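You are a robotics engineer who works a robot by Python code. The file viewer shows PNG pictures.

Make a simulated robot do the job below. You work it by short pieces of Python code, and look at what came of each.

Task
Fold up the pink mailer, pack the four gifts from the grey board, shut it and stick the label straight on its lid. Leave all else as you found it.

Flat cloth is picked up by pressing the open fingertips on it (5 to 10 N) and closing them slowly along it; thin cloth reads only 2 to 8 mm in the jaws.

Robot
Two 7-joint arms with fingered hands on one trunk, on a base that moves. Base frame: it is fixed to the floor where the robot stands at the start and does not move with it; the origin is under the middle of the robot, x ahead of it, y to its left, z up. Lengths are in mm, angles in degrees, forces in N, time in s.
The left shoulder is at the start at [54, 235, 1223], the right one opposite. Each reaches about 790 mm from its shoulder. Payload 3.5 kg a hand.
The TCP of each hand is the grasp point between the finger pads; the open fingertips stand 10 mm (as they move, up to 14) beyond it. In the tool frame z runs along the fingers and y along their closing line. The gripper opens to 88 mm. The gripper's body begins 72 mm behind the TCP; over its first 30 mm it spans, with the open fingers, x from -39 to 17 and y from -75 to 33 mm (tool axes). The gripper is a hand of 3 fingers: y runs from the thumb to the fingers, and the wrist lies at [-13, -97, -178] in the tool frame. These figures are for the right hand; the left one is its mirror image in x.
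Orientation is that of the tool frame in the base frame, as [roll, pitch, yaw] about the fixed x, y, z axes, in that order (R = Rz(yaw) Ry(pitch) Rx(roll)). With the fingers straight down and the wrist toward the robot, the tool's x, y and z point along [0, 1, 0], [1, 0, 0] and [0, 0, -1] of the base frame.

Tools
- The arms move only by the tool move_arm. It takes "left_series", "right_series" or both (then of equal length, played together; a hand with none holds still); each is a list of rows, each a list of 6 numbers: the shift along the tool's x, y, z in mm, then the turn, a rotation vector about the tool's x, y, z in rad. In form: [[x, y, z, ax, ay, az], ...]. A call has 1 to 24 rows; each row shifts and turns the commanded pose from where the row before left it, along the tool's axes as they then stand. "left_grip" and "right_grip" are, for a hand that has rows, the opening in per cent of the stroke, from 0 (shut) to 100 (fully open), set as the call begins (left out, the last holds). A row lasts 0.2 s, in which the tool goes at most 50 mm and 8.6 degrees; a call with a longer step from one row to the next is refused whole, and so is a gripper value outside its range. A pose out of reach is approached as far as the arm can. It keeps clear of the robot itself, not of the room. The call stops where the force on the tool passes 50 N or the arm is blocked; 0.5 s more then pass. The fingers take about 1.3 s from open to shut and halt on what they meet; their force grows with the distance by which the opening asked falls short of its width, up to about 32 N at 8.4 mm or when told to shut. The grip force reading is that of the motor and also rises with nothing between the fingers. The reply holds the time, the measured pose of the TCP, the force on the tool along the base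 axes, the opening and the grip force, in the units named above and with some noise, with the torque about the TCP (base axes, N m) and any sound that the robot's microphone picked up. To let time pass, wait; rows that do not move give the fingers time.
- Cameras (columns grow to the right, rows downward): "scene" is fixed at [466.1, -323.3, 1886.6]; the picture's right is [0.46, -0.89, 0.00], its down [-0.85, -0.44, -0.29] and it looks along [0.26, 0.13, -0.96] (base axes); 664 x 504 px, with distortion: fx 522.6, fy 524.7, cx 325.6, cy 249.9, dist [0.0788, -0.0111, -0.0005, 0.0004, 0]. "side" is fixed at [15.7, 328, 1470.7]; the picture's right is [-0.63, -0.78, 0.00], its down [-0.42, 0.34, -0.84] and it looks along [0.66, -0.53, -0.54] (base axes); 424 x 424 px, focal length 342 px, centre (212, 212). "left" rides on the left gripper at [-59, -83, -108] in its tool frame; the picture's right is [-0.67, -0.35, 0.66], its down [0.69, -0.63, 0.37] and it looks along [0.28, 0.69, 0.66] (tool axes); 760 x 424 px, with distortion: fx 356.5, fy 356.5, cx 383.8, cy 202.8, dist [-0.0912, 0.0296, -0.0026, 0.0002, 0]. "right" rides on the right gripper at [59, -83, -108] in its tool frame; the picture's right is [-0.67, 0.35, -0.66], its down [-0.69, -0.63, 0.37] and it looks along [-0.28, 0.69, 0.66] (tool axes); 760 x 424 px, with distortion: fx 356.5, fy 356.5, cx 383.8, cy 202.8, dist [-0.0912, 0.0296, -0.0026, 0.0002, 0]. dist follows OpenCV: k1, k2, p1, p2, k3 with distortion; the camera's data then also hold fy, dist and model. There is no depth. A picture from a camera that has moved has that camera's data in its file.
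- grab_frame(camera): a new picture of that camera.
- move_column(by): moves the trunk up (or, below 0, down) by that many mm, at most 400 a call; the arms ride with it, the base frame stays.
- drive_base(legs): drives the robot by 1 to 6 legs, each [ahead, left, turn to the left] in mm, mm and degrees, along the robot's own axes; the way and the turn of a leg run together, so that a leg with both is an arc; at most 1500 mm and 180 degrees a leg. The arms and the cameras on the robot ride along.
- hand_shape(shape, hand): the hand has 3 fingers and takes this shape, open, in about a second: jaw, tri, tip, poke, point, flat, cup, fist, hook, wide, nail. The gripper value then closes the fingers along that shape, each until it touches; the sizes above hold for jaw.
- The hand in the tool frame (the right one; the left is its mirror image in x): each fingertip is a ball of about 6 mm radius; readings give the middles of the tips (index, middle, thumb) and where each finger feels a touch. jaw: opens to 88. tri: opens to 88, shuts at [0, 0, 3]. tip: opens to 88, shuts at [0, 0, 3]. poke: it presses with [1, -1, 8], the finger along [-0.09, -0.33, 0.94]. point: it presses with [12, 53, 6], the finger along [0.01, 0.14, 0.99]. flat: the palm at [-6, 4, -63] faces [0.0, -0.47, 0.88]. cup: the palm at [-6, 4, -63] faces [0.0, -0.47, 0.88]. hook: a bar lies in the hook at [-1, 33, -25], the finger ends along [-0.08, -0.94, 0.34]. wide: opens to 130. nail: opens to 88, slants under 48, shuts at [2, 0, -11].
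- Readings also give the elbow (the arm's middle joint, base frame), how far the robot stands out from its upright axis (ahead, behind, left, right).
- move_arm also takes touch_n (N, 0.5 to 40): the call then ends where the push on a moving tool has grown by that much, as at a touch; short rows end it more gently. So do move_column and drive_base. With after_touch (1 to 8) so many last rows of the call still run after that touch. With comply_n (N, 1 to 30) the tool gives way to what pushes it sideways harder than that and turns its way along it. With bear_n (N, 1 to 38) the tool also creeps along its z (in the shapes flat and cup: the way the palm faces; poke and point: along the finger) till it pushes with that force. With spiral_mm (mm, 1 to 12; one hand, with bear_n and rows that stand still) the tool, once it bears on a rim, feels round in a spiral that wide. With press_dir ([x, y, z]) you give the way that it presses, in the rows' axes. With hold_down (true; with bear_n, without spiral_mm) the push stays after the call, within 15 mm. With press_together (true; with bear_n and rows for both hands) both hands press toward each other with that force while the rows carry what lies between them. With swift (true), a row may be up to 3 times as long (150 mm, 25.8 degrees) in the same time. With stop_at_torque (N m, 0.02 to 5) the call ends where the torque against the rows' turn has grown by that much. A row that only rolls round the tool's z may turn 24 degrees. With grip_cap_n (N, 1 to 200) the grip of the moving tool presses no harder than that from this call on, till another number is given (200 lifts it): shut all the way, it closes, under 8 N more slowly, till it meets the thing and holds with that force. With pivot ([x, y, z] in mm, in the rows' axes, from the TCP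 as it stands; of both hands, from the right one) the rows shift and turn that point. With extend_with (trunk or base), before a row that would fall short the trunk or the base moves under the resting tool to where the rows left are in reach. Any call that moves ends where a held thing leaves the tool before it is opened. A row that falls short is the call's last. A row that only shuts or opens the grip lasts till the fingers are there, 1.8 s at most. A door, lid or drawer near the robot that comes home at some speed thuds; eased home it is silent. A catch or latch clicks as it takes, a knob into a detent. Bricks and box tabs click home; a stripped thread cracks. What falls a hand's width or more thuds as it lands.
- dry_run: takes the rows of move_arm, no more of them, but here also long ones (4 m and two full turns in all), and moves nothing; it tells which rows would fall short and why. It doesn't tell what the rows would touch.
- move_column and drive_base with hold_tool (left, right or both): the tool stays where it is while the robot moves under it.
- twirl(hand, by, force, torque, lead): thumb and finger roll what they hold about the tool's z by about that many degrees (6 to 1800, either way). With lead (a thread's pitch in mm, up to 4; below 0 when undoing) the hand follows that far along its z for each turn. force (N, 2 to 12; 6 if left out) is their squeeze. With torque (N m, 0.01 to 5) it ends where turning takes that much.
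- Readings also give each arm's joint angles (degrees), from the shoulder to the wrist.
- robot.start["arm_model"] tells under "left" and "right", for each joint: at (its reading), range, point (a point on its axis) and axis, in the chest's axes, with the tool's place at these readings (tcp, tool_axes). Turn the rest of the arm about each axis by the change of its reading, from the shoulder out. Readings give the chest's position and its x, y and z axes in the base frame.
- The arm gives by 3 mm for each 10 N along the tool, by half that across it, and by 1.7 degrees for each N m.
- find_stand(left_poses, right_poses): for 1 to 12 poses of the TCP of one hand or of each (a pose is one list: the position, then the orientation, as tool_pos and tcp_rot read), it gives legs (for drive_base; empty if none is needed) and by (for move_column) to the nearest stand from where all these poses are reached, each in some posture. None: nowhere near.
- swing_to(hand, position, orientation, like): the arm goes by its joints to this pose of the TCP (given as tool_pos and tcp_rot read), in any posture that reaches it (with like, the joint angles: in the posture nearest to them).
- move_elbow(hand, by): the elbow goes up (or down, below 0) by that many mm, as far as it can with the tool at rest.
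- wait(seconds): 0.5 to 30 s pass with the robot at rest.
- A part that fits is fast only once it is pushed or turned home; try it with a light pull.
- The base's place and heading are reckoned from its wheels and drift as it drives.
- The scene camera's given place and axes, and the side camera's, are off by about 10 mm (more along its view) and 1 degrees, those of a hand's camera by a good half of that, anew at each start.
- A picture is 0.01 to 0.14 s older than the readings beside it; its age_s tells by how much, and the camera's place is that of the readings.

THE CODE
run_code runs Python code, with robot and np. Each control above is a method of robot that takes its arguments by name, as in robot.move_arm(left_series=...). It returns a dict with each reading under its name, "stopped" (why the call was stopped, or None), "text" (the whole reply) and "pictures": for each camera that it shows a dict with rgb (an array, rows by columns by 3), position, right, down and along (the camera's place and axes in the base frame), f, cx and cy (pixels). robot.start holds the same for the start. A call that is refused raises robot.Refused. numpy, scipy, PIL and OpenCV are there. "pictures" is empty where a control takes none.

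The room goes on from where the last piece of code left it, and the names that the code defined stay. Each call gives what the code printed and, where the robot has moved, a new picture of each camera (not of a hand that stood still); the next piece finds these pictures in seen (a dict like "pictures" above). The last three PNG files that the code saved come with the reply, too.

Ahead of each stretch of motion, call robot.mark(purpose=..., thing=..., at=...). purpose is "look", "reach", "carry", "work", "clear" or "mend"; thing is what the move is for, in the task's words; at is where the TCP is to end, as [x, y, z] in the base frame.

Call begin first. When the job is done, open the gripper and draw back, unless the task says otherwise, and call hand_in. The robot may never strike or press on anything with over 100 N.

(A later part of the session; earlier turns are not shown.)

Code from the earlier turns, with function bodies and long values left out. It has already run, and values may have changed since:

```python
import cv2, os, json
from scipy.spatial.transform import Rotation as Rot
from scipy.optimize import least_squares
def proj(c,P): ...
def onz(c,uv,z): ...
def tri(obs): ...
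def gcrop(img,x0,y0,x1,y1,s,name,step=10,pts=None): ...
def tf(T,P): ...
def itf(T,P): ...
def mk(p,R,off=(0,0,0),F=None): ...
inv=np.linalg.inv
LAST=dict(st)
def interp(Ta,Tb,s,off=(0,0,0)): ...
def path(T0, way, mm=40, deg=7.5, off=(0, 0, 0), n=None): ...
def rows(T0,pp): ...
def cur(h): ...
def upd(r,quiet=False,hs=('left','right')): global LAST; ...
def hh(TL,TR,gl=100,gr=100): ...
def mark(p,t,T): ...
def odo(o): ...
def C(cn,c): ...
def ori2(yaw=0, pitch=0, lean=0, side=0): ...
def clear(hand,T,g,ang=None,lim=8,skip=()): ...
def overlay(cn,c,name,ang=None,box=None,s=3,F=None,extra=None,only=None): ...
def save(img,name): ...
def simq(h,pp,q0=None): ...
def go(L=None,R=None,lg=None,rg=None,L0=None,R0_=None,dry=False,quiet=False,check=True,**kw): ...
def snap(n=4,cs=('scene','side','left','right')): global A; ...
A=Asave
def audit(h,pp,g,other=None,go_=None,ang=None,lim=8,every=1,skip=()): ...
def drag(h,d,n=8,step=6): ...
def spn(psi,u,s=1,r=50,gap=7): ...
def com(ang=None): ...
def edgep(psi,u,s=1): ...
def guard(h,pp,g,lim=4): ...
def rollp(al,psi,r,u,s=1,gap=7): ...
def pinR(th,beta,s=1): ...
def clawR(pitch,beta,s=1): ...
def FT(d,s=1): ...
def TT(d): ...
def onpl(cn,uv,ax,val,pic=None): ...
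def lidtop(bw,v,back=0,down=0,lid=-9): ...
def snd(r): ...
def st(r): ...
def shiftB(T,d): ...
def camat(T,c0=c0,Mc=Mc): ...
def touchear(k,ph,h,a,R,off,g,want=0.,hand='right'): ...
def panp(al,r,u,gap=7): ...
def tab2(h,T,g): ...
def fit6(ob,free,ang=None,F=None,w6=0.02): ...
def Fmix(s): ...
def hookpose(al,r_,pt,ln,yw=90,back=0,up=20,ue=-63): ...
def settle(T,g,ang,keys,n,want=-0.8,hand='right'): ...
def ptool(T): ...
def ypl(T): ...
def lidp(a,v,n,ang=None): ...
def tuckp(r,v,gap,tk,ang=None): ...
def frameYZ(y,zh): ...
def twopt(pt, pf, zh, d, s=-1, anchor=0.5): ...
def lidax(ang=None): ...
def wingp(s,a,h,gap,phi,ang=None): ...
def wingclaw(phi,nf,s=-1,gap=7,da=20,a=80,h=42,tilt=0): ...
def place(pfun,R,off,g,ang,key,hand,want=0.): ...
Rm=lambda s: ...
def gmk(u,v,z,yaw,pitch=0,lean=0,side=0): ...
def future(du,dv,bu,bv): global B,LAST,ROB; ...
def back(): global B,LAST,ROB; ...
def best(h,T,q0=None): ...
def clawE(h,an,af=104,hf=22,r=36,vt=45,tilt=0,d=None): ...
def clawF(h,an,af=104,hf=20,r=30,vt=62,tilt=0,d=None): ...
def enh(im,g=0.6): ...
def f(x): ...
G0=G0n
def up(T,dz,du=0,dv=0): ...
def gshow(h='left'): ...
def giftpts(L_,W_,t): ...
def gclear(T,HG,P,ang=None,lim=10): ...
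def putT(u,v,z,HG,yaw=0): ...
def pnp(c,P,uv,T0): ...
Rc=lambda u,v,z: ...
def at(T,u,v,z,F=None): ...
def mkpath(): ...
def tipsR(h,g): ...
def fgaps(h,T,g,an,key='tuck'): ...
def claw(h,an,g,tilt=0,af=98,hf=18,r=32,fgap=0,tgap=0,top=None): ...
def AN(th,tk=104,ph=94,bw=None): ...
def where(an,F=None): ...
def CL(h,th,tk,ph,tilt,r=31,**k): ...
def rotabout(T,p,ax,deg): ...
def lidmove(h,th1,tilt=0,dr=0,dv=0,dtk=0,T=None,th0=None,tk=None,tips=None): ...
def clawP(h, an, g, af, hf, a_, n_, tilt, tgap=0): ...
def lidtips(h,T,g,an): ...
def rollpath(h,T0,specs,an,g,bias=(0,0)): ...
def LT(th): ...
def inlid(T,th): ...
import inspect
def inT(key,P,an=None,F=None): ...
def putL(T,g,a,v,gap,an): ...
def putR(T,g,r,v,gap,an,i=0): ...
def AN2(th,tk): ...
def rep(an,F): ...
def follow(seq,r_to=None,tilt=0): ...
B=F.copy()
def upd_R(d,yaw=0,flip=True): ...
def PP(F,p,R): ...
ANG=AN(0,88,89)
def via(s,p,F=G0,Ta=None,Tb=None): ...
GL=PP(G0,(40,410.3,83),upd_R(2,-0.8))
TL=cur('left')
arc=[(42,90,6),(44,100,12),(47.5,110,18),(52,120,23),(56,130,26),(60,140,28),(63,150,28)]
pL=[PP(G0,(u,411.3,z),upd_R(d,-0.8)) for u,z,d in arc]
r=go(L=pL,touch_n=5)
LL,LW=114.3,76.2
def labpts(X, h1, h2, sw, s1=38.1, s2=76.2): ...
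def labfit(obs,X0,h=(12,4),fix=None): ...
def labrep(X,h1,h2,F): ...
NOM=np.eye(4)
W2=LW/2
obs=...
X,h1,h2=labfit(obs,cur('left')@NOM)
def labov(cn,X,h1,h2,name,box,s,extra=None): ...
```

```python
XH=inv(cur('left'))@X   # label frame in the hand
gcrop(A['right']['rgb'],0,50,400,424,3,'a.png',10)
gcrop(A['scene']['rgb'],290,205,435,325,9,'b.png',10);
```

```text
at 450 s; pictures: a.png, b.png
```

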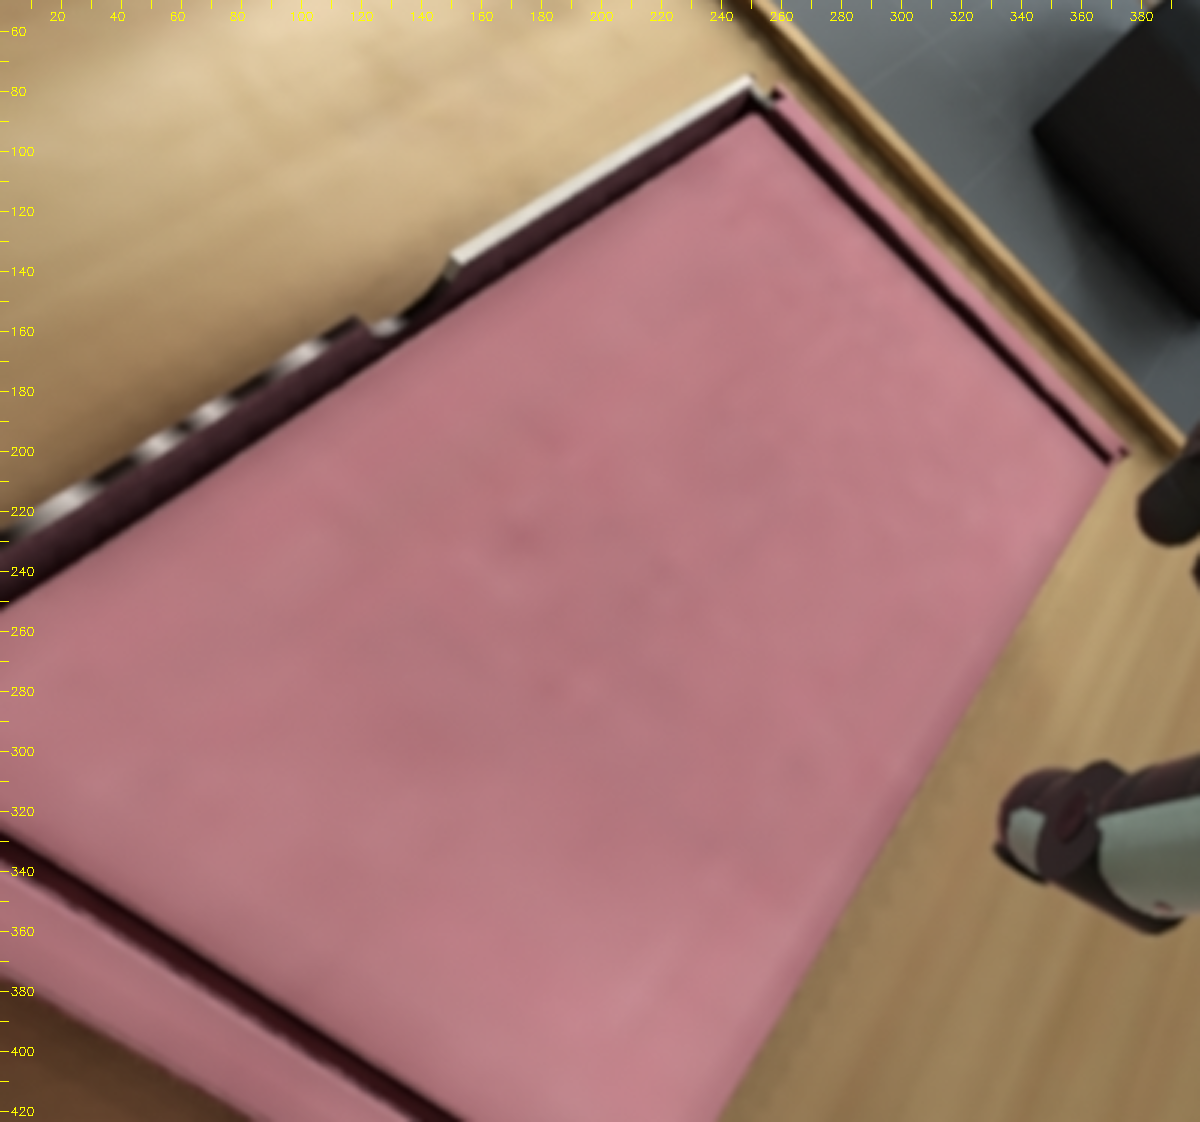

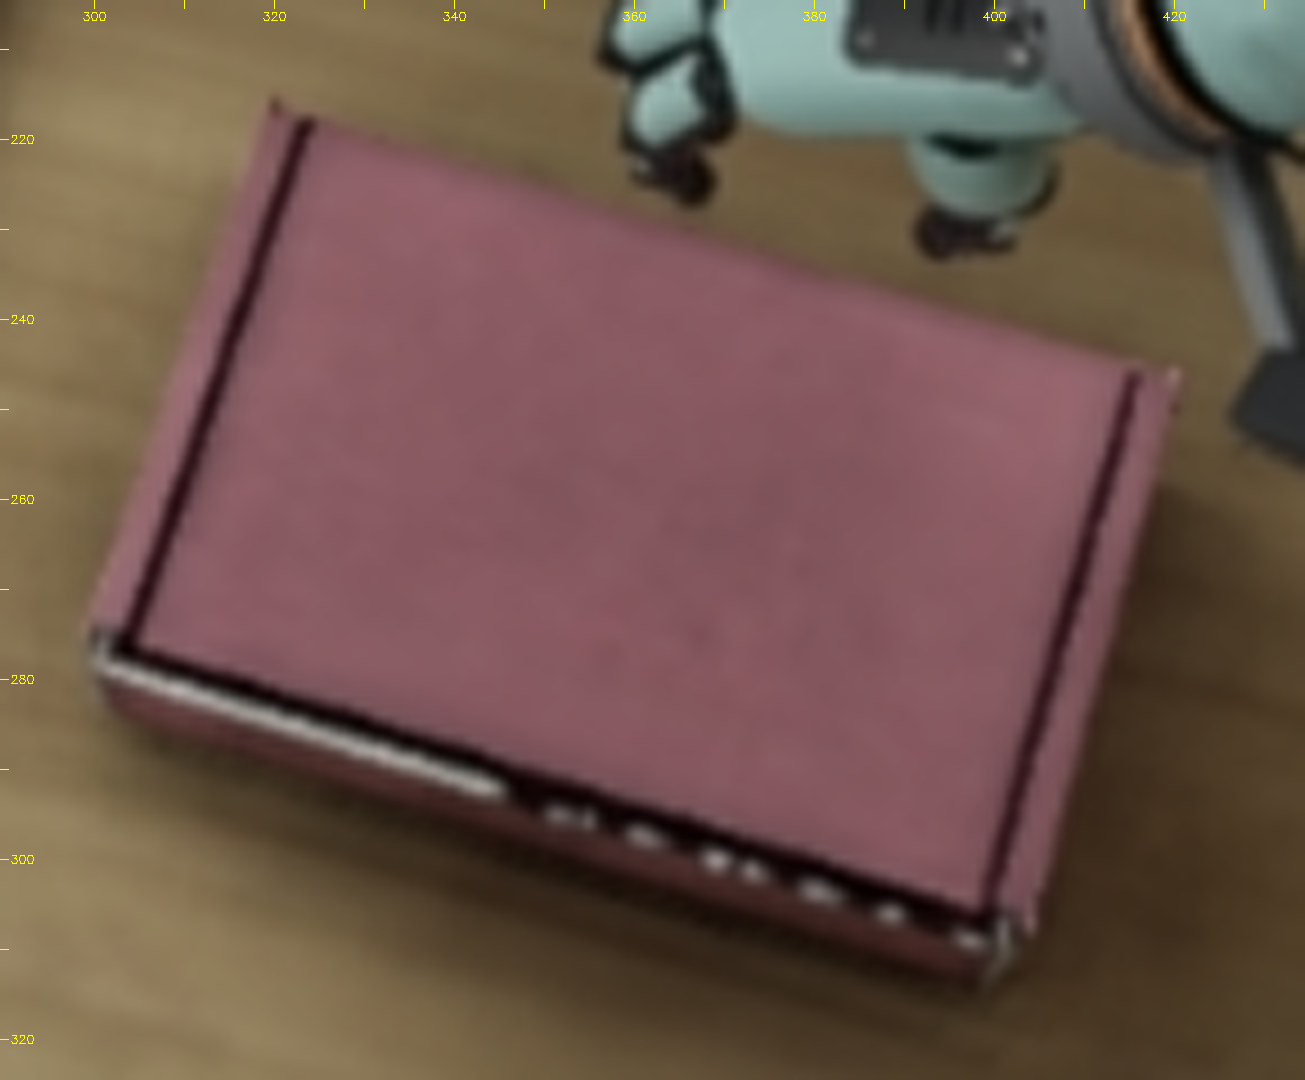

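```python
cs,cr=C('scene',A['scene']),C('right',A['right'])
sc=np.array([(305,276),(398.3,304.8),(414.3,245.5),(324.8,218)])
for z in (70,72):
    print(z,'scene',np.round(itf(B,onz(cs,sc,800.5+z)),1).tolist())
    print(z,'right',np.round(itf(B,onz(cr,np.array([(250.5,87),(369.5,205.5),(0,252.5),(0,326),(156,423),(239,423)]),800.5+z)),1).tolist())
print(np.round(itf(B,tri([(cs,sc[0]),(cr,(250.5,87))])[0]),1),np.round(itf(B,tri([(cs,sc[3]),(cr,(369.5,205.5))])[0]),1))
def labX(F,ufar,v,zfar,al,h1,h2,yaw=0):
    X=np.eye(4); X[:3,:3]=Rot.from_euler('yz',[al,yaw],degrees=True).as_matrix()
    X[:3,3]=np.array([ufar,v,zfar])-labpts(X,h1,h2,[(LL,0)])[0]; return F@X
TL=cur('left')
HV=labX(B,55,-18,88,23,13.5,4.2)@inv(XH)
print(np.round(itf(B,HV[:3,3]),1),np.round(B[:3,:3].T@HV[:3,:3],2).T.tolist())
m=interp(TL,HV,0.3); m[:3,3]=tf(B,[-28,285,166]); m2=interp(TL,HV,0.8); m2[:3,3]=tf(B,[-30,60,163])
pL=path(TL,[(m,18),(m2,40),(HV,28)]); print(len(pL))
audit('left',pL,0,cur('right'),47,ANG,20)
print([round(itf(B,labpts(T@XH,h1,h2,[(LL,W2),(LL,-W2)]))[:,2].min()) for T in pL])
print(robot.dry_run(left_series=rows(TL,pL))['text'])
```

```text
70 scene [[-69.5, 97.5, 70.0], [-68.0, -96.4, 70.0], [60.3, -94.9, 70.0], [60.7, 97.5, 70.0]]
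70 right [[-67.6, 92.9, 70.0], [62.7, 96.0, 70.0], [-66.9, -81.2, 70.0], [-43.7, -101.0, 70.0], [30.6, -100.4, 70.0], [65.1, -82.2, 70.0]]
72 scene [[-69.9, 97.3, 72.0], [-68.4, -96.2, 72.0], [59.6, -94.8, 72.0], [60.0, 97.3, 72.0]]
72 right [[-67.0, 91.0, 72.0], [62.0, 94.0, 72.0], [-66.4, -81.5, 72.0], [-43.3, -101.1, 72.0], [30.2, -100.4, 72.0], [64.4, -82.4, 72.0]]
[-68.6  97.9  65.1] [62.5 97.8 67.8]
[-28.9 -16.  149.6] [[-0.06, -0.98, -0.16], [-0.46, 0.17, -0.87], [0.89, 0.02, -0.46]]
12
0 [-27, 307, 156] [] [] (265, 'wrist', 'idxP') [115, 72, -141, 135, 55, -54, -53] 0.0 [-177, 473, 545]
1 [-27, 296, 161] [] [] (257, 'wrist', 'idxP') [116, 69, -141, 135, 58, -55, -51] 0.0 [-170, 461, 550]
2 [-28, 285, 166] [] [] (248, 'wrist', 'idxP') [117, 67, -140, 136, 60, -57, -50] 0.0 [-164, 449, 555]
3 [-28, 247, 165] [] [] (215, 'midD', 'idxP') [117, 58, -136, 134, 65, -60, -45] 0.0 [-143, 408, 556]
4 [-29, 210, 165] [] [] (181, 'midD', 'idxP') [117, 50, -132, 131, 70, -62, -41] 0.0 [-128, 367, 557]
5 [-29, 172, 164] [] [] (147, 'midD', 'idxP') [117, 43, -129, 128, 76, -63, -39] 0.0 [-120, 326, 556]
6 [-29, 135, 164] [] [] (115, 'thD', 'idxP') [118, 36, -126, 123, 82, -64, -39] 0.0 [-117, 288, 554]
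7 [-30, 97, 163] [] [] (85, 'thD', 'idxP') [119, 29, -123, 118, 88, -65, -40] 0.0 [-119, 253, 550]
8 [-30, 60, 163] [] [] (62, 'thD', 'idxP') [119, 23, -121, 111, 94, -66, -43] 0.0 [-122, 221, 543]
9 [-30, 35, 159] [] [] (54, 'thD', 'idxD') [118, 19, -119, 106, 97, -67, -44] 0.0 [-125, 200, 533]
10 [-29, 9, 154] [] [] (50, 'thD', 'idxD') [117, 15, -118, 100, 100, -68, -47] 0.0 [-129, 180, 523]
11 [-29, -16, 150] [] [] (54, 'wrist', 'cam') [116, 10, -116, 94, 104, -70, -49] 0.0 [-135, 161, 510]
[89, 94, 100, 100, 100, 100, 100, 100, 100, 96, 92, 88]
every row is in reach
left fingertips at the last pose, as now bent (base frame): [[749.0, -279.0, 946.0], [752.0, -291.0, 944.0], [753.0, -283.0, 952.0]]
at 450 s; pictures: scene, side
```

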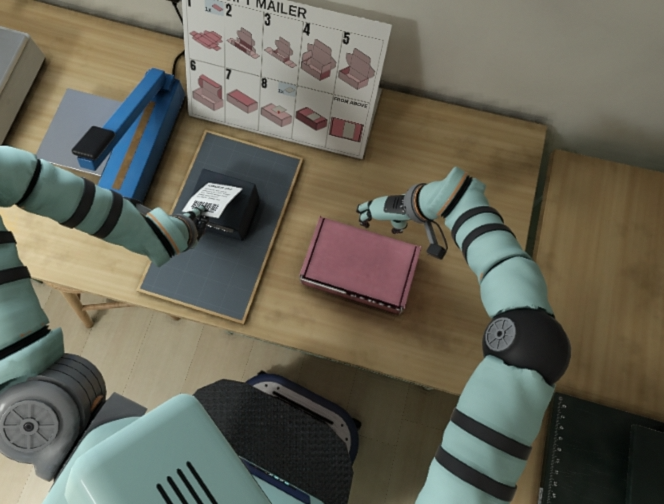

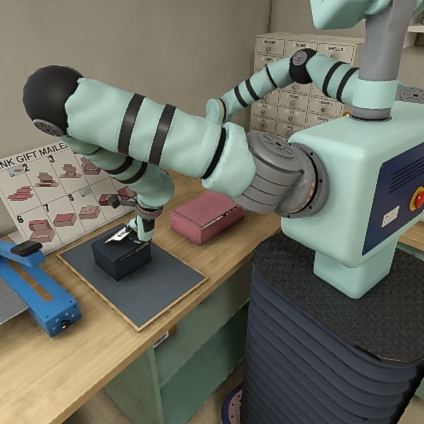

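```python
mark('carry','label',HV)
r=go(L=pL); st(r)
print(LAST['left_fingertips'],LAST.get('left_touch'))
snap(8)
X=cur('left')@XH; labrep(X,h1,h2,B)
labov('left',X,h1,h2,'a.png',(200,100,640,424),3); labov('right',X,h1,h2,'b.png',(0,0,440,424),3); labov('scene',X,h1,h2,'c.png',(290,205,435,325),9)
```

```text
t 453.4 stopped None
left tcpB [-28.3 -18.  150.2] F [ 0.   0.2 -0.2] w 0.0 ff 20.2 tipsB [[-27.4, -14.1, 145.3], [-28.3, -28.2, 144.3], [-25.5, -20.3, 151.9]] q [112.0, 13.0, -111.0, 95.0, 102.0, -78.0, -47.0] elb [624.0, -109.0, 1296.0]
  > left_touch: [[-3.3, 2.2, 2.0], [11.2, -1.2, 2.1], [0.2, 0.0, 2.8]]
  > left joints allow a turn about the tool's z of: [40.0, -210.0]
L w 0.0 ff 20.2 F [0.0, 0.2, -0.2] | R tcp [ 44.2 -21.6 167.7] F [0.0, 0.7, 0.1] w 41.2 ff 0.0 None
SOUND: []
[[-3.1, 4.5, 3.2], [11.0, 3.3, 2.5], [1.8, -3.2, 1.7]] [[-3.3, 2.2, 2.0], [11.2, -1.2, 2.1], [0.2, 0.0, 2.8]]
roll,pitch,yaw [ 0.4 22.9  0.4] FL FR BL BR [[-39.2, 18.0, 151.2], [-38.8, -58.2, 150.7], [55.6, 18.8, 89.1], [56.0, -57.4, 88.6]] pinch at [12.7  2.1  3.5]
at 453 s; pictures: scene, left, side, a.png, b.png, c.png
```

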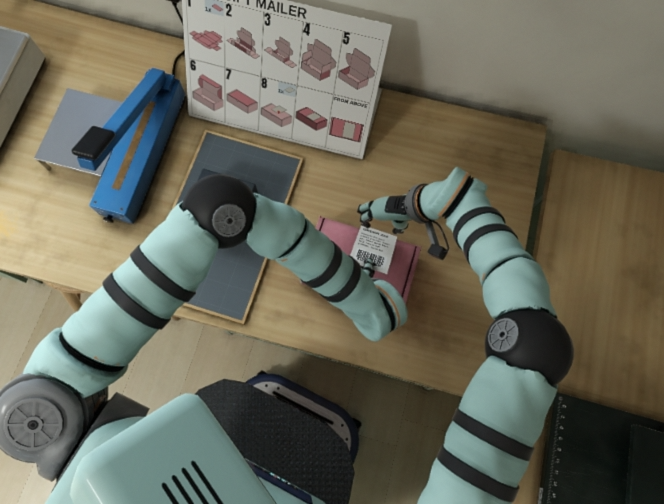

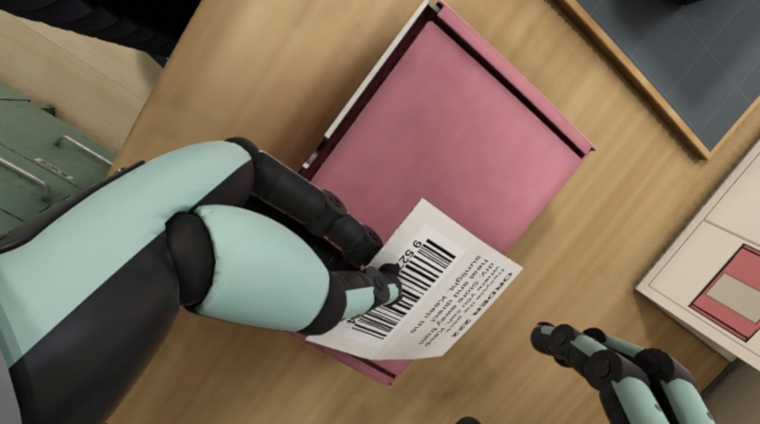

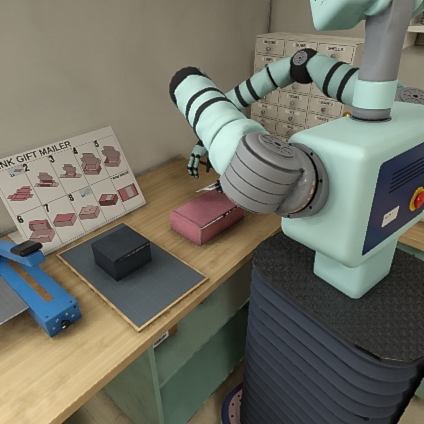

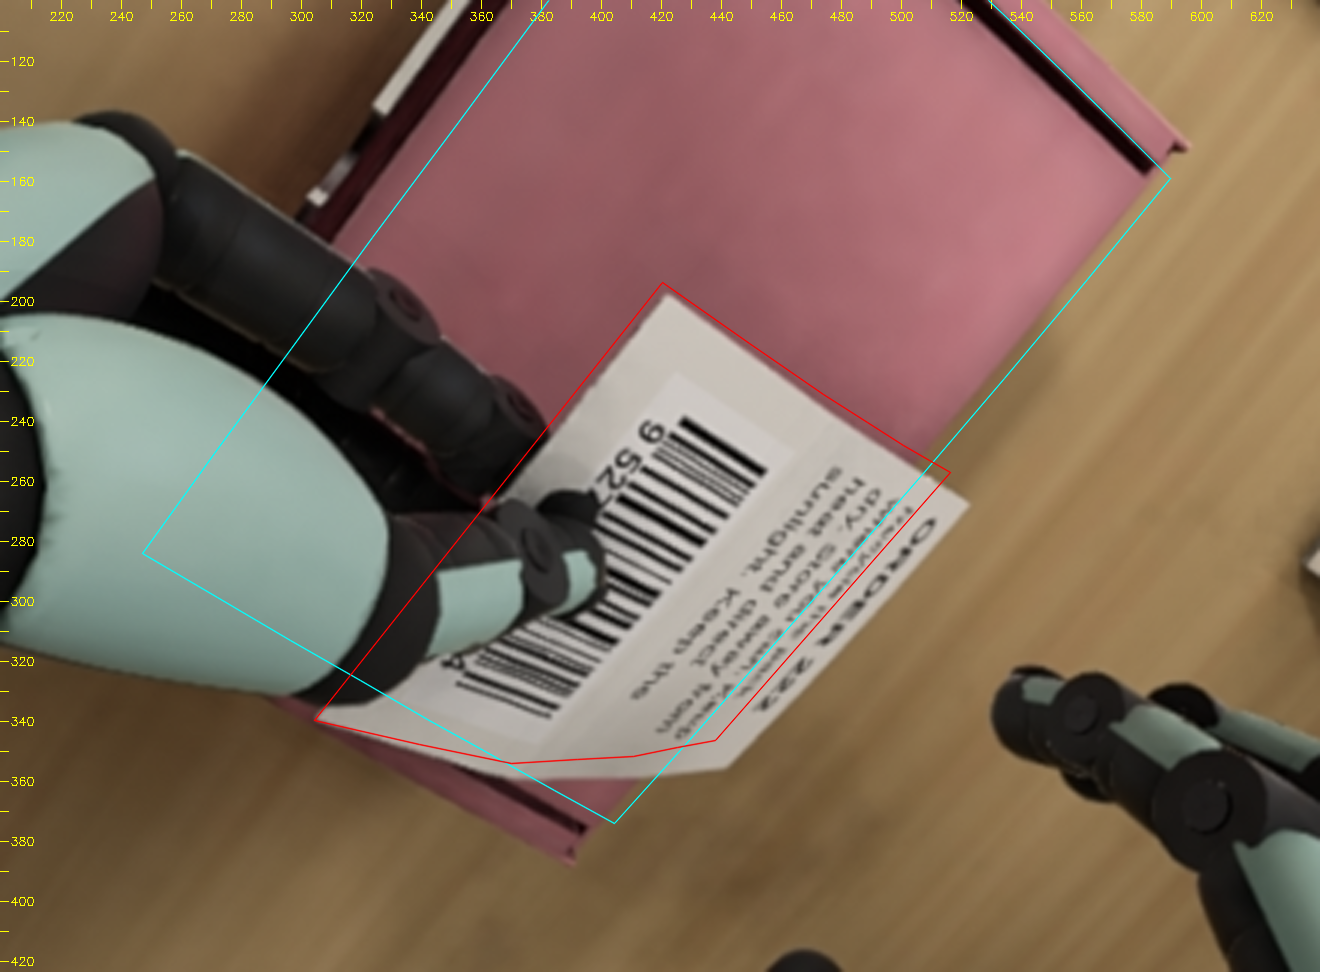

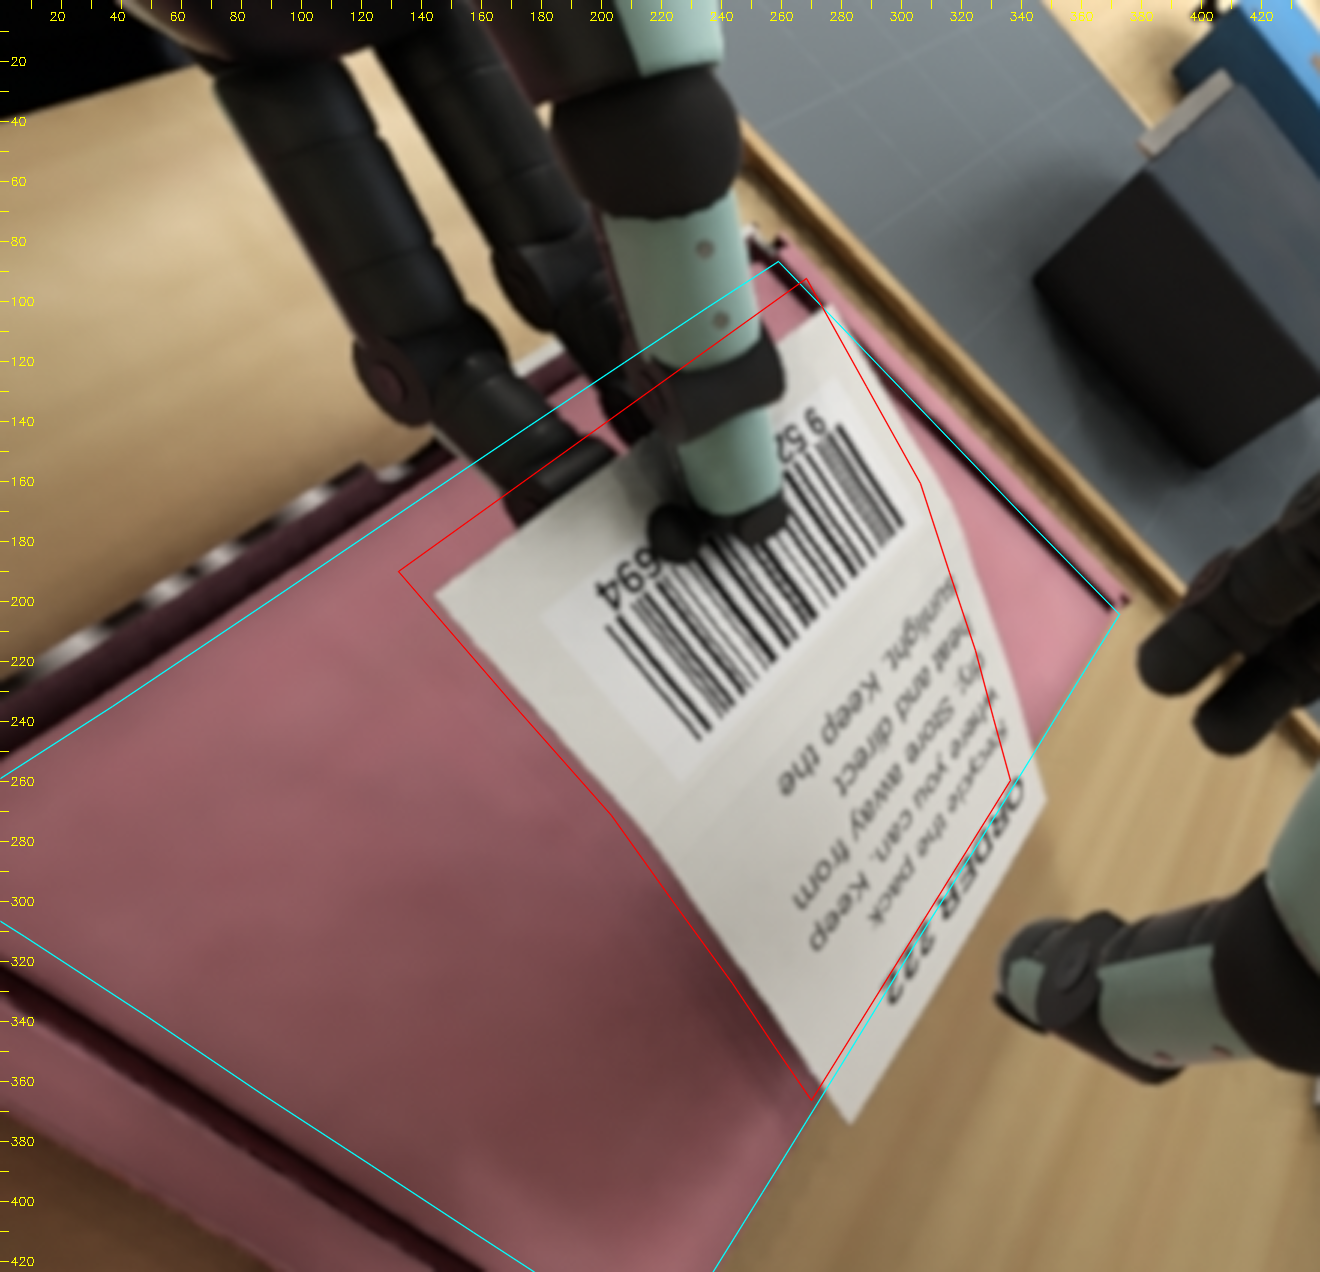

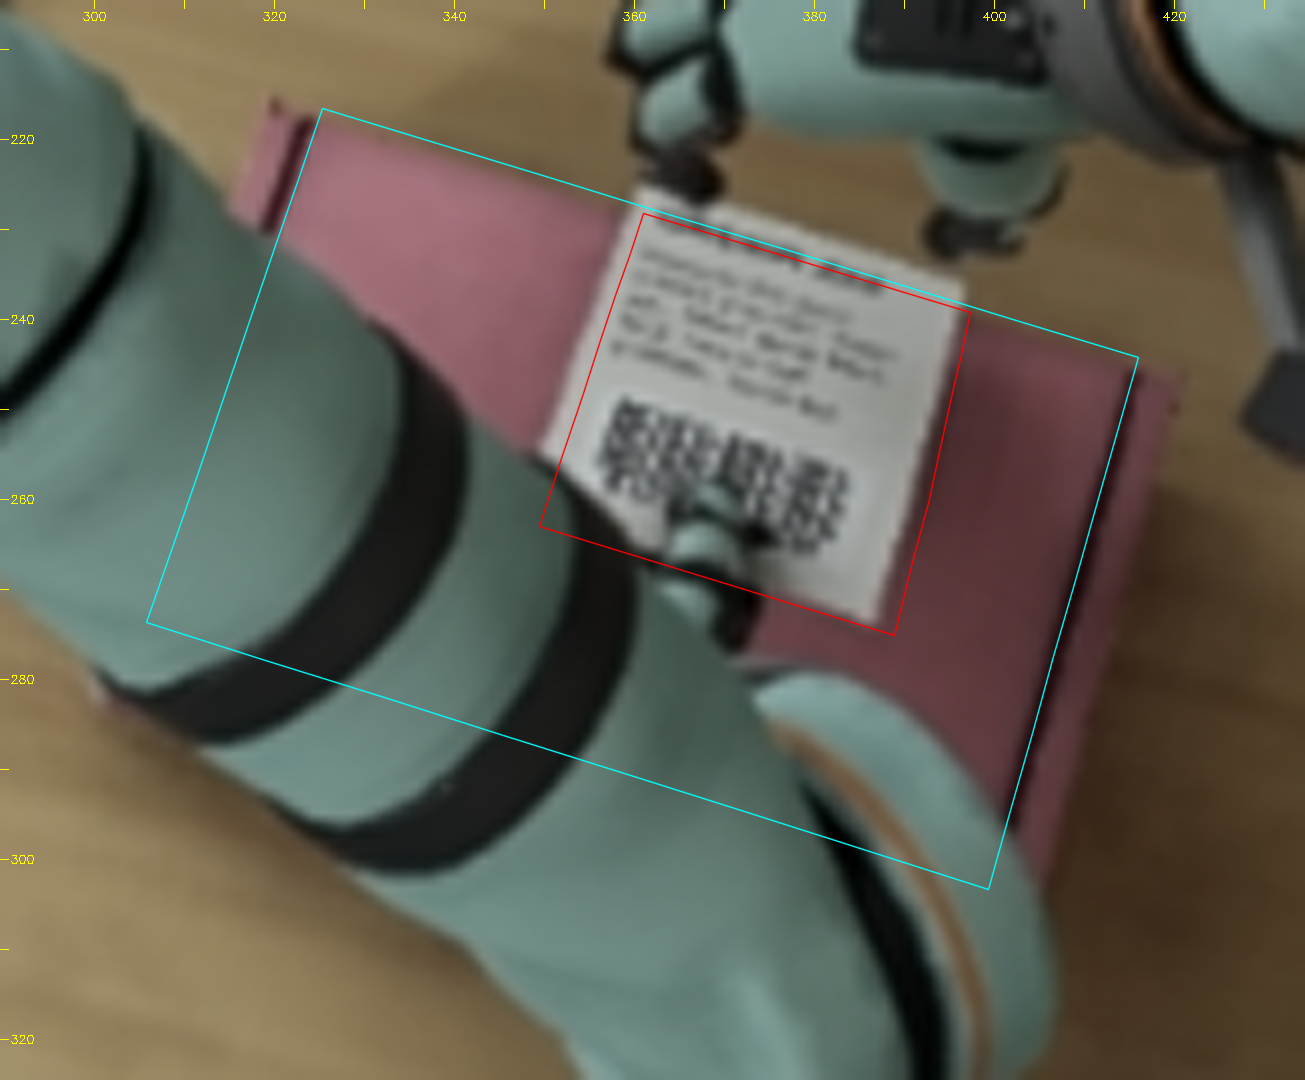

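```python
gcrop(A['left']['rgb'],400,0,610,180,6,'a.png',10)
gcrop(A['left']['rgb'],290,310,470,400,7,'b.png',10)
gcrop(A['right']['rgb'],230,60,400,290,5,'c.png',10);
```

```text
at 453 s; pictures: a.png, b.png, c.png
```

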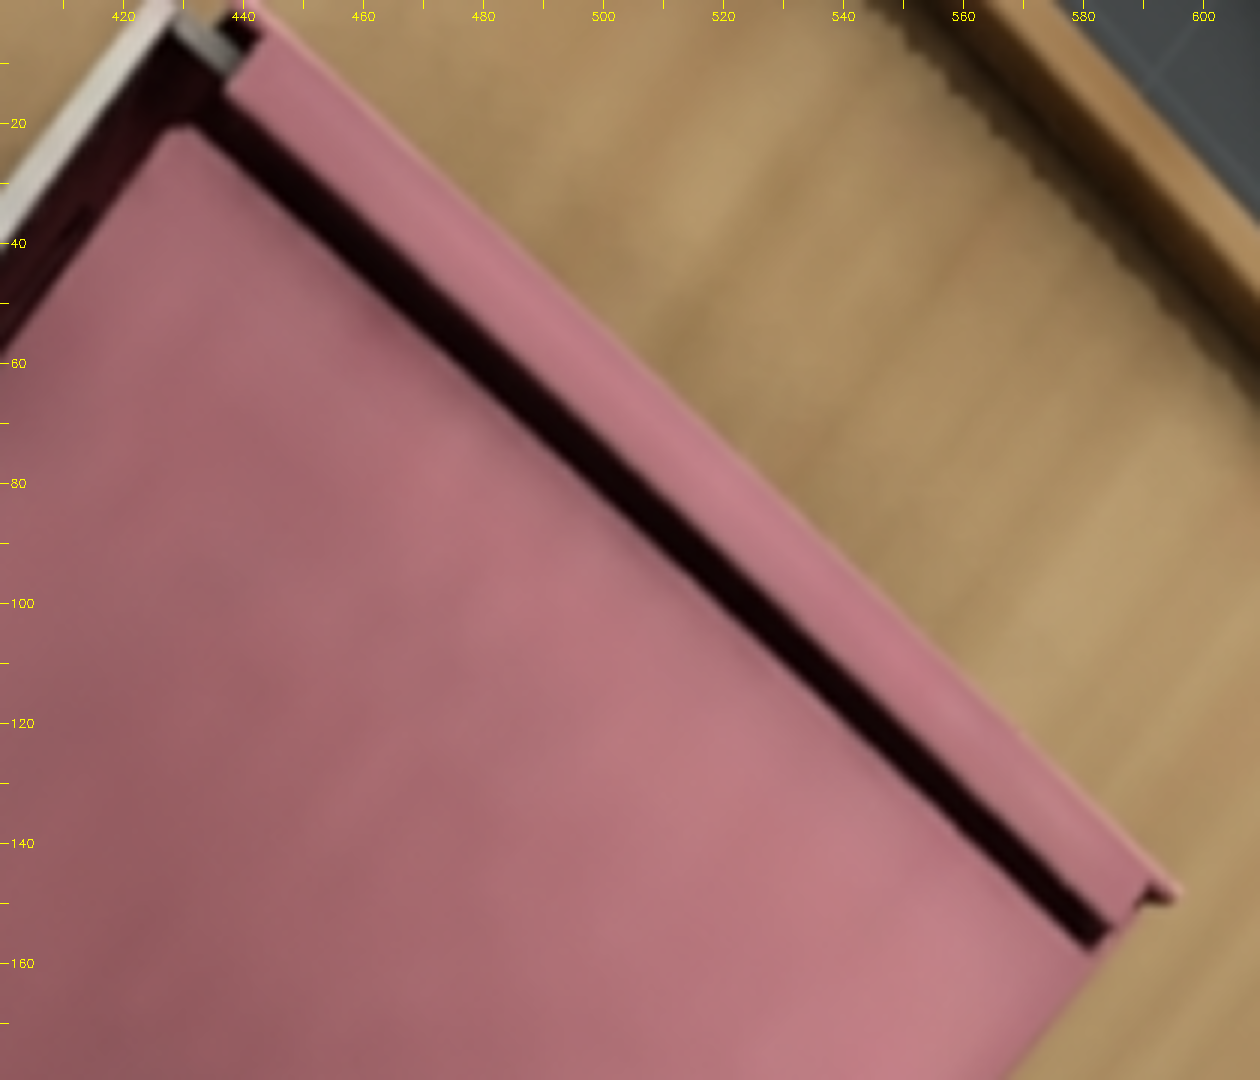

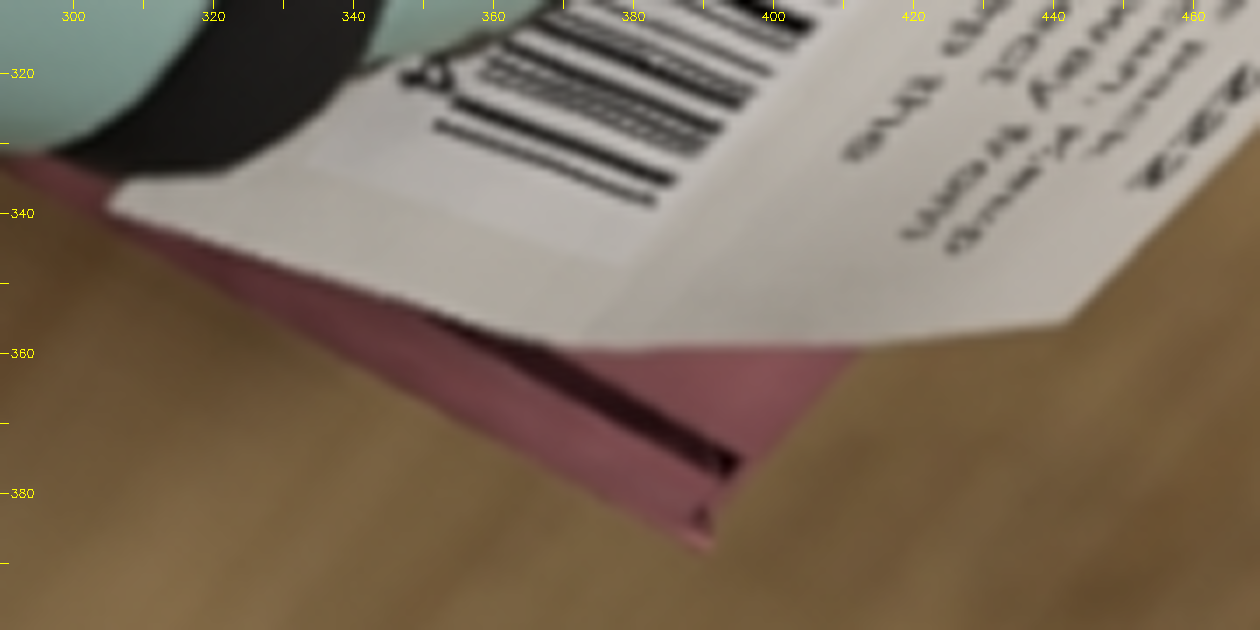

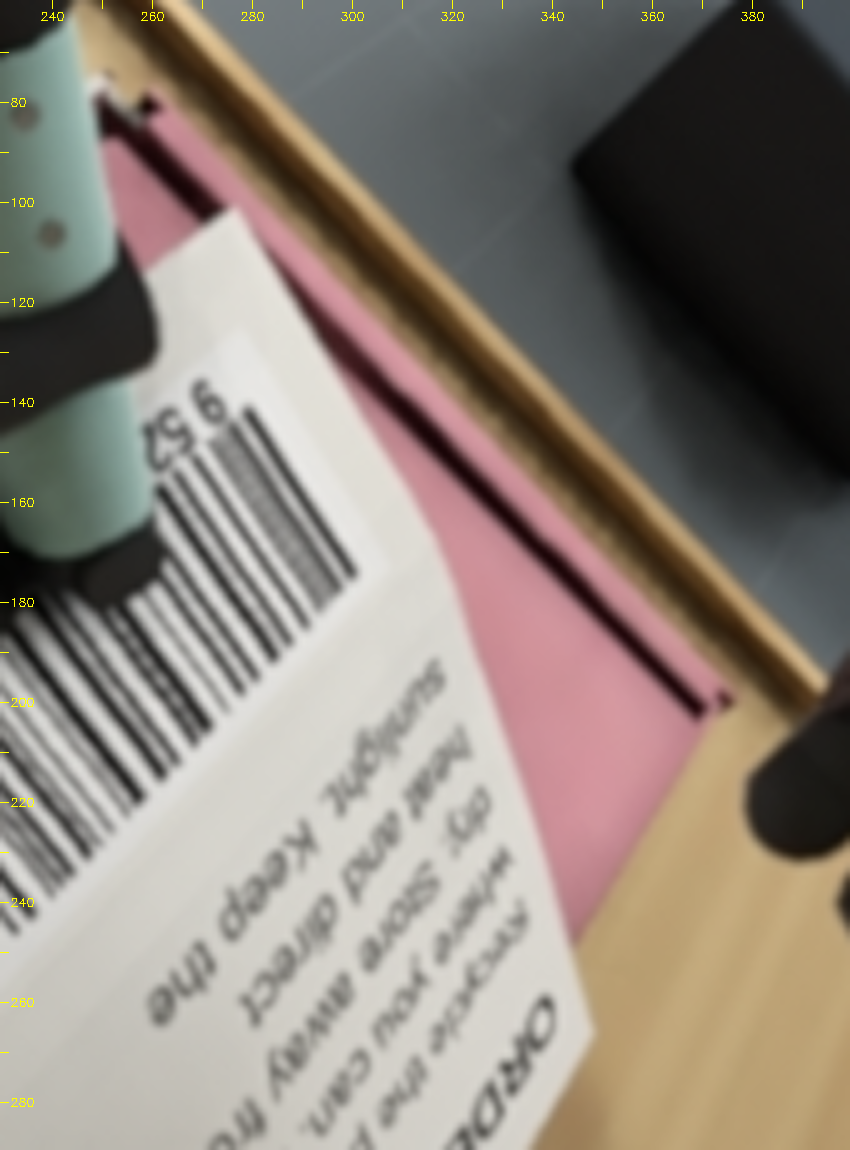

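```python
def M6(x):
    M=np.eye(4); M[:3,:3]=Rot.from_euler('xyz',x[3:6],degrees=True).as_matrix(); M[:3,3]=x[:3]; return M
LD0=B@M6([-3,0,70,0,0,0])   # lid top centre
def bundle(lidobs,edgeobs,labobs,X0,h0,LD=None,hp=None):
    LD=LD0 if LD is None else LD
    CC={k:C(k,A[k]) for k in A}; names=['right','scene']
    def un(x):
        Ld=LD@M6(x[:6]); X=X0@M6(x[6:12]); D={'left':np.eye(4)}
        for i,k in enumerate(names): D[k]=B@M6(x[16+6*i:22+6*i])@inv(B)
        return Ld,X,D,x[14],x[15]
    def f(x):
        Ld,X,D,a,b=un(x); r=[]; w={'left':1,'right':1,'scene':1.6}
        pr=lambda cn,P: proj(CC[cn],tf(D[cn],P))
        for cn,(su,sv),uv in lidobs: r+=list((pr(cn,tf(Ld,[[su*a,sv*b,0]]))[0]-uv)*w[cn])
        for cn,p,q,uv in edgeobs:
            s=np.linspace(0,1,60)[:,None]; P=pr(cn,tf(Ld,(np.array([*p,0])*(1-s)+np.array([*q,0])*s)*[a,b,0])); i=min(np.argmin(np.linalg.norm(P-uv,axis=1)),58); d=P[i+1]-P[i]; d/=np.linalg.norm(d)
            e=np.array(uv)-P[i]; r+=[(d[0]*e[1]-d[1]*e[0])*w[cn],0]
        for cn,sw,uv in labobs: r+=list((pr(cn,labpts(X,x[12],x[13],[sw]))[0]-uv)*w[cn]*(0.3 if 0<sw[0]<LL else 1))
        return np.r_[r,0.05*x[:3],1.0*x[3],0.5*x[4],0.05*x[5],0.003*x[6:12],0.02*(x[12]-h0[0]),0.05*(x[13]-h0[1]),0.5*(a-65.3),0.5*(b-97.7),np.tile([.15,.15,.15,1,1,1],2)*x[16:]]
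    s=least_squares(f,np.r_[np.zeros(12),h0,65.3,97.7,np.zeros(12)],loss='soft_l1'); Ld,X,D,a,b=un(s.x); n=len(lidobs)+len(edgeobs)+len(labobs)
    print('lid',np.round(s.x[:6],1),'half',round(a,1),round(b,1),'hinges',np.round(s.x[12:14],1),'cams',np.round(s.x[16:],1)); print(np.round(s.fun[:2*n].reshape(-1,2),1).tolist())
    return Ld,X,s.x[12],s.x[13],D
lidobs=[('left',(1,1),(581.5,159.5)),('left',(-1,1),(429,18.5)),('left',(1,-1),(396.5,375.5)),('right',(-1,1),(251,85.5)),('right',(1,1),(370,204.5)),('scene',(-1,1),(305,276)),('scene',(-1,-1),(398.3,304.8)),('scene',(1,-1),(414.3,245.5)),('scene',(1,1),(324.8,218))]
edgeobs=[('right',(-1,1),(-1,-1),(0,251)),('right',(-1,-1),(1,-1),(0,323)),('right',(-1,-1),(1,-1),(159,423)),('right',(1,1),(1,-1),(239,423)),('left',(-1,1),(-1,-1),(310,181))]
labobs=[('left',(0,W2),(421.8,197.3)),('left',(LL,W2),(523,267.8)),('left',(LL,-W2),(442,355.7)),('left',(0,-W2),(304.5,339.3)),('left',(38.1,-W2),(372,359.7)),('right',(0,-W2),(144.5,198)),('right',(0,W2),(276.8,100.5)),('right',(LL,W2),(348.5,266)),('right',(LL,-W2),(282.5,374.7)),('right',(38.1,W2),(317,167)),('scene',(LL,W2),(360.3,225)),('scene',(LL,-W2),(396.8,236)),('scene',(0,-W2),(387,274))]
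Ld,X,h1,h2,D=bundle(lidobs,edgeobs,labobs,cur('left')@XH,(h1,h2)); labrep(X,h1,h2,Ld)
print(np.round(inv(B)@Ld,3))
```

```text
lid [-2.3 -4.4  0.   0.1 -0.5  0.3] half 65.0 97.4 hinges [ 9.1 18.1] cams [ 2.6 -0.5  1.1 -0.7  0.3  0.3  2.1  5.6 -4.1  0.3  0.1  0.1]
[[0.3, 0.1], [-0.1, 0.2], [0.5, 0.4], [0.5, -0.2], [-0.6, 0.4], [0.1, 0.1], [-0.0, 0.6], [0.8, -0.3], [-0.6, 0.1], [0.2, 0.0], [-0.2, 0.0], [0.4, 0.0], [-0.7, 0.0], [-0.3, 0.0], [0.1, 0.1], [-0.1, -0.7], [-0.6, -0.1], [0.1, -0.0], [-0.2, 0.1], [-0.4, -0.1], [0.0, 0.0], [-0.1, -0.1], [1.1, 0.4], [0.2, 0.1], [0.5, -0.5], [-0.3, 0.4], [-0.2, -0.2]]
roll,pitch,yaw [ 0.6 18.2 -0.8] FL FR BL BR [[-31.4, 21.8, 80.1], [-32.6, -54.4, 79.4], [65.5, 20.8, 23.8], [64.2, -55.4, 23.0]] pinch at [11.3  3.1  3.3]
[[ 1.0000e+00 -5.0000e-03 -8.0000e-03 -5.2610e+00]
 [ 5.0000e-03  1.0000e+00 -2.0000e-03 -4.3810e+00]
 [ 8.0000e-03  2.0000e-03  1.0000e+00  7.0013e+01]
 [ 0.0000e+00  0.0000e+00  0.0000e+00  1.0000e+00]]
at 453 s; pictures: none, as the robot has not moved
```

```python
for LL in (114.3,113.3,112.5):
    lo=[(c,(LL if sw[0]>100 else sw[0],sw[1]),uv) for c,sw,uv in labobs]
    src=inspect.getsource(bundle).replace('0.05*(x[13]-h0[1])','0.5*(x[13]-x[12]/3.2)'); exec(src.replace('def bundle','def bundle2'))
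    Ld,X,h1,h2,D=bundle2(lidobs,edgeobs,lo,cur('left')@XH,(13.4,4)); labrep(X,h1,h2,Ld)
```

```text
lid [-2.1 -4.4 -0.4  0.  -0.5  0.3] half 65.2 97.6 hinges [16.6  5.3] cams [ 2.4 -0.   1.  -0.6  0.4  0.3  2.4  5.6 -5.3  0.3  0.1  0.1]
[[0.3, 0.2], [-0.0, 0.2], [0.4, 0.5], [0.5, -0.3], [-0.6, 0.4], [0.0, 0.1], [0.0, 0.7], [0.9, -0.3], [-0.6, 0.1], [0.3, 0.0], [-0.2, 0.0], [0.5, 0.0], [-0.8, 0.0], [-0.4, 0.0], [0.1, 0.2], [-0.1, -0.7], [-0.4, -0.4], [0.1, -0.0], [-0.1, 0.3], [-0.3, -0.2], [-0.0, -0.1], [-0.2, 0.3], [1.2, 0.4], [0.4, -0.1], [0.6, -0.6], [-0.3, 0.3], [-0.3, -0.2]]
roll,pitch,yaw [ 0.7 17.5 -0.7] FL FR BL BR [[-31.5, 21.7, 80.6], [-32.8, -54.4, 79.7], [65.8, 20.8, 23.6], [64.6, -55.4, 22.8]] pinch at [11.3  3.1  3.2]
lid [-2.3 -4.4  0.1  0.1 -0.5  0.3] half 65.0 97.4 hinges [15.6  4.9] cams [ 2.6 -0.5  1.1 -0.8  0.3  0.3  2.1  5.5 -3.9  0.3  0.1  0.1]
[[0.3, 0.1], [-0.1, 0.2], [0.5, 0.4], [0.5, -0.2], [-0.6, 0.4], [0.1, 0.1], [-0.0, 0.6], [0.8, -0.3], [-0.6, 0.1], [0.2, 0.0], [-0.2, 0.0], [0.4, 0.0], [-0.7, 0.0], [-0.3, 0.0], [0.1, 0.1], [-0.1, -0.7], [-0.6, -0.1], [0.2, -0.0], [-0.2, 0.1], [-0.4, -0.1], [0.0, 0.0], [-0.1, -0.1], [1.1, 0.4], [0.2, 0.1], [0.5, -0.5], [-0.3, 0.4], [-0.2, -0.2]]
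roll,pitch,yaw [ 0.6 18.2 -0.8] FL FR BL BR [[-31.3, 21.8, 80.1], [-32.6, -54.4, 79.3], [65.5, 20.8, 23.8], [64.2, -55.4, 23.0]] pinch at [11.3  3.1  3.3]
lid [-2.4 -4.3  0.5  0.1 -0.5  0.3] half 64.8 97.2 hinges [14.8  4.6] cams [ 2.8 -0.9  1.2 -0.9  0.3  0.2  1.9  5.5 -2.9  0.3  0.   0.1]
[[0.4, 0.1], [-0.1, 0.2], [0.5, 0.3], [0.5, -0.1], [-0.5, 0.4], [0.1, 0.0], [-0.0, 0.5], [0.8, -0.3], [-0.6, 0.1], [0.1, 0.0], [-0.2, 0.0], [0.3, 0.0], [-0.7, 0.0], [-0.2, 0.0], [0.2, 0.1], [-0.1, -0.8], [-0.9, 0.1], [0.2, -0.0], [-0.3, -0.1], [-0.4, -0.1], [0.1, 0.2], [0.0, -0.5], [1.0, 0.4], [0.1, 0.2], [0.4, -0.4], [-0.3, 0.5], [-0.2, -0.3]]
roll,pitch,yaw [ 0.6 18.8 -0.8] FL FR BL BR [[-31.2, 21.9, 79.7], [-32.5, -54.3, 79.0], [65.2, 20.7, 23.9], [63.9, -55.4, 23.2]] pinch at [11.3  3.1  3.4]
at 453 s; pictures: none, as the robot has not moved
```

```python
LL=113.5
lo=[(c,(LL if sw[0]>100 else sw[0],sw[1]),uv) for c,sw,uv in labobs]
Ld,X,h1,h2,D=bundle2(lidobs,edgeobs,lo,cur('left')@XH,(15,4.8)); XH=inv(cur('left'))@X; LdR=D['right']@Ld
print('lid for R in B',np.round(itf(B,LdR[:3,3]),1))
from scipy.optimize import fsolve
def chain(al,N,k=4.0):
    def f(x):
        b,g=np.radians(x); return [k*(x[1]-x[0])-(19-38*N)*np.cos(g),k*(x[0]-al)-(57*np.cos(b)+19*np.cos(g))+N*38*(np.cos(b)+np.cos(g))]
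    b,g=fsolve(f,[al+10,al+12]); return b-al,g-b
UF,VC=56.7,-17.5
def lay(al,N,z=0):
    a,b=chain(al,N); return labX(Ld,UF,VC,z,al,a,b)@inv(XH),(a,b)
for al,N in [(19,0),(19,0.4),(21,0.8),(24,1.2),(27,1.5),(30,1.8),(32,1.96)]:
    T,h=lay(al,N); print(al,N,np.round(np.cumsum([al,*h]),1),np.round(itf(Ld,T[:3,3]),1),clear('left',T,0,ANG,15))
TL,TR=cur('left'),cur('right')
H2,_=lay(18.5,0,6)
RP=mk((39,VC,45),ori2(90,0),F=LdR)
print(hh(lay(32,1.96)[0],mk((39,VC,8),ori2(90,0),F=LdR),0,47),simq('right',[RP]))
mark('carry','label',H2)
r=go(L=path(TL,[(H2,7)]),R=path(TR,[(RP,18)])); st(r)
snap(8); X=cur('left')@XH; labrep(X,h1,h2,Ld)
labov('left',X,h1,h2,'a.png',(250,0,640,424),3); labov('right',X,h1,h2,'b.png',(0,0,480,424),3); labov('scene',X,h1,h2,'c.png',(290,205,435,325),9)
```

```text
lid [-2.2 -4.4 -0.   0.1 -0.5  0.3] half 65.0 97.4 hinges [15.8  5. ] cams [ 2.5 -0.4  1.1 -0.7  0.3  0.3  2.2  5.6 -4.2  0.3  0.1  0.1]
[[0.3, 0.2], [-0.0, 0.2], [0.5, 0.4], [0.5, -0.2], [-0.6, 0.4], [0.1, 0.1], [0.0, 0.6], [0.8, -0.3], [-0.6, 0.1], [0.2, 0.0], [-0.2, 0.0], [0.4, 0.0], [-0.7, 0.0], [-0.3, 0.0], [0.1, 0.1], [-0.1, -0.7], [-0.6, -0.1], [0.1, -0.0], [-0.2, 0.1], [-0.4, -0.1], [0.0, -0.0], [-0.1, -0.0], [1.2, 0.4], [0.2, 0.0], [0.5, -0.5], [-0.3, 0.4], [-0.2, -0.2]]
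lid for R in B [-2.3 -3.9 71.2]
19 0 [19.  34.5 38.2] [-30.6 -14.5  57.5] []
19 0.4 [19.  29.  29.8] [-35.6 -14.5  49.8] []
21 0.8 [21.  24.4 21.8] [-38.7 -14.5  43.4] []
24 1.2 [24.  20.2 13.8] [-40.6 -14.5  37.2] []
27 1.5 [27.  17.6  8.2] [-41.  -14.5  33.3] []
30 1.8 [30.  14.9  2.6] [-41.  -14.5  29.2] [('fw', 'midD', 13.9), ('lid', 'midD', 13.2), ('tuck', 'midD', 13.5)]
32 1.96 [32.  13.9  0. ] [-40.6 -14.5  27.7] [('fw', 'midD', 13.3), ('lid', 'midD', 11.8), ('tuck', 'midD', 12.7)]
(36, 'wrist', 'cam') [([103, 25, -128, 63, -11, 50, 71], np.float64(0.0), [-164, -213, 461])]
t 455.2 stopped None
left tcpB [-36.3 -17.8 131. ] F [-0.3  0.6 -1.1] w 0.0 ff 19.5 tipsB [[-36.4, -12.6, 127.4], [-35.5, -26.1, 125.6], [-32.7, -18.8, 133.0]] q [110.0, 12.0, -112.0, 94.0, 100.0, -77.0, -45.0] elb [627.0, -116.0, 1283.0]
right tcpB [ 37.  -19.2 118. ] F [-0.5 -0.2  0.2] w 41.2 ff 0.1 tipsB [[31.6, 6.7, 114.6], [46.7, 7.5, 114.8], [36.9, -45.7, 115.4]] q [104.0, 25.0, -128.0, 64.0, -11.0, 49.0, 72.0] elb [642.0, -502.0, 1262.0]
  > left_touch: [[-4.7, 0.8, 1.4], [9.2, -0.6, 2.6], [0.7, 0.2, 1.7]]
  > left joints allow a turn about the tool's z of: [40.0, -210.0]
  > right joints allow a turn about the tool's z of: [70.0, -30.0]
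L w 0.0 ff 19.5 F [-0.4, 0.5, -1.1] | R tcp [ 37.  -19.2 118. ] F [-0.5, -0.3, 0.2] w 41.2 ff 0.1 None
SOUND: []
roll,pitch,yaw [-0.2 18.7 -0.2] FL FR BL BR [[-40.0, 21.9, 60.7], [-40.2, -54.3, 60.9], [56.3, 21.5, 3.2], [56.1, -54.7, 3.4]] pinch at [11.3  3.1  3.3]
at 455 s; pictures: scene, right, left, side, a.png, b.png, c.png
```

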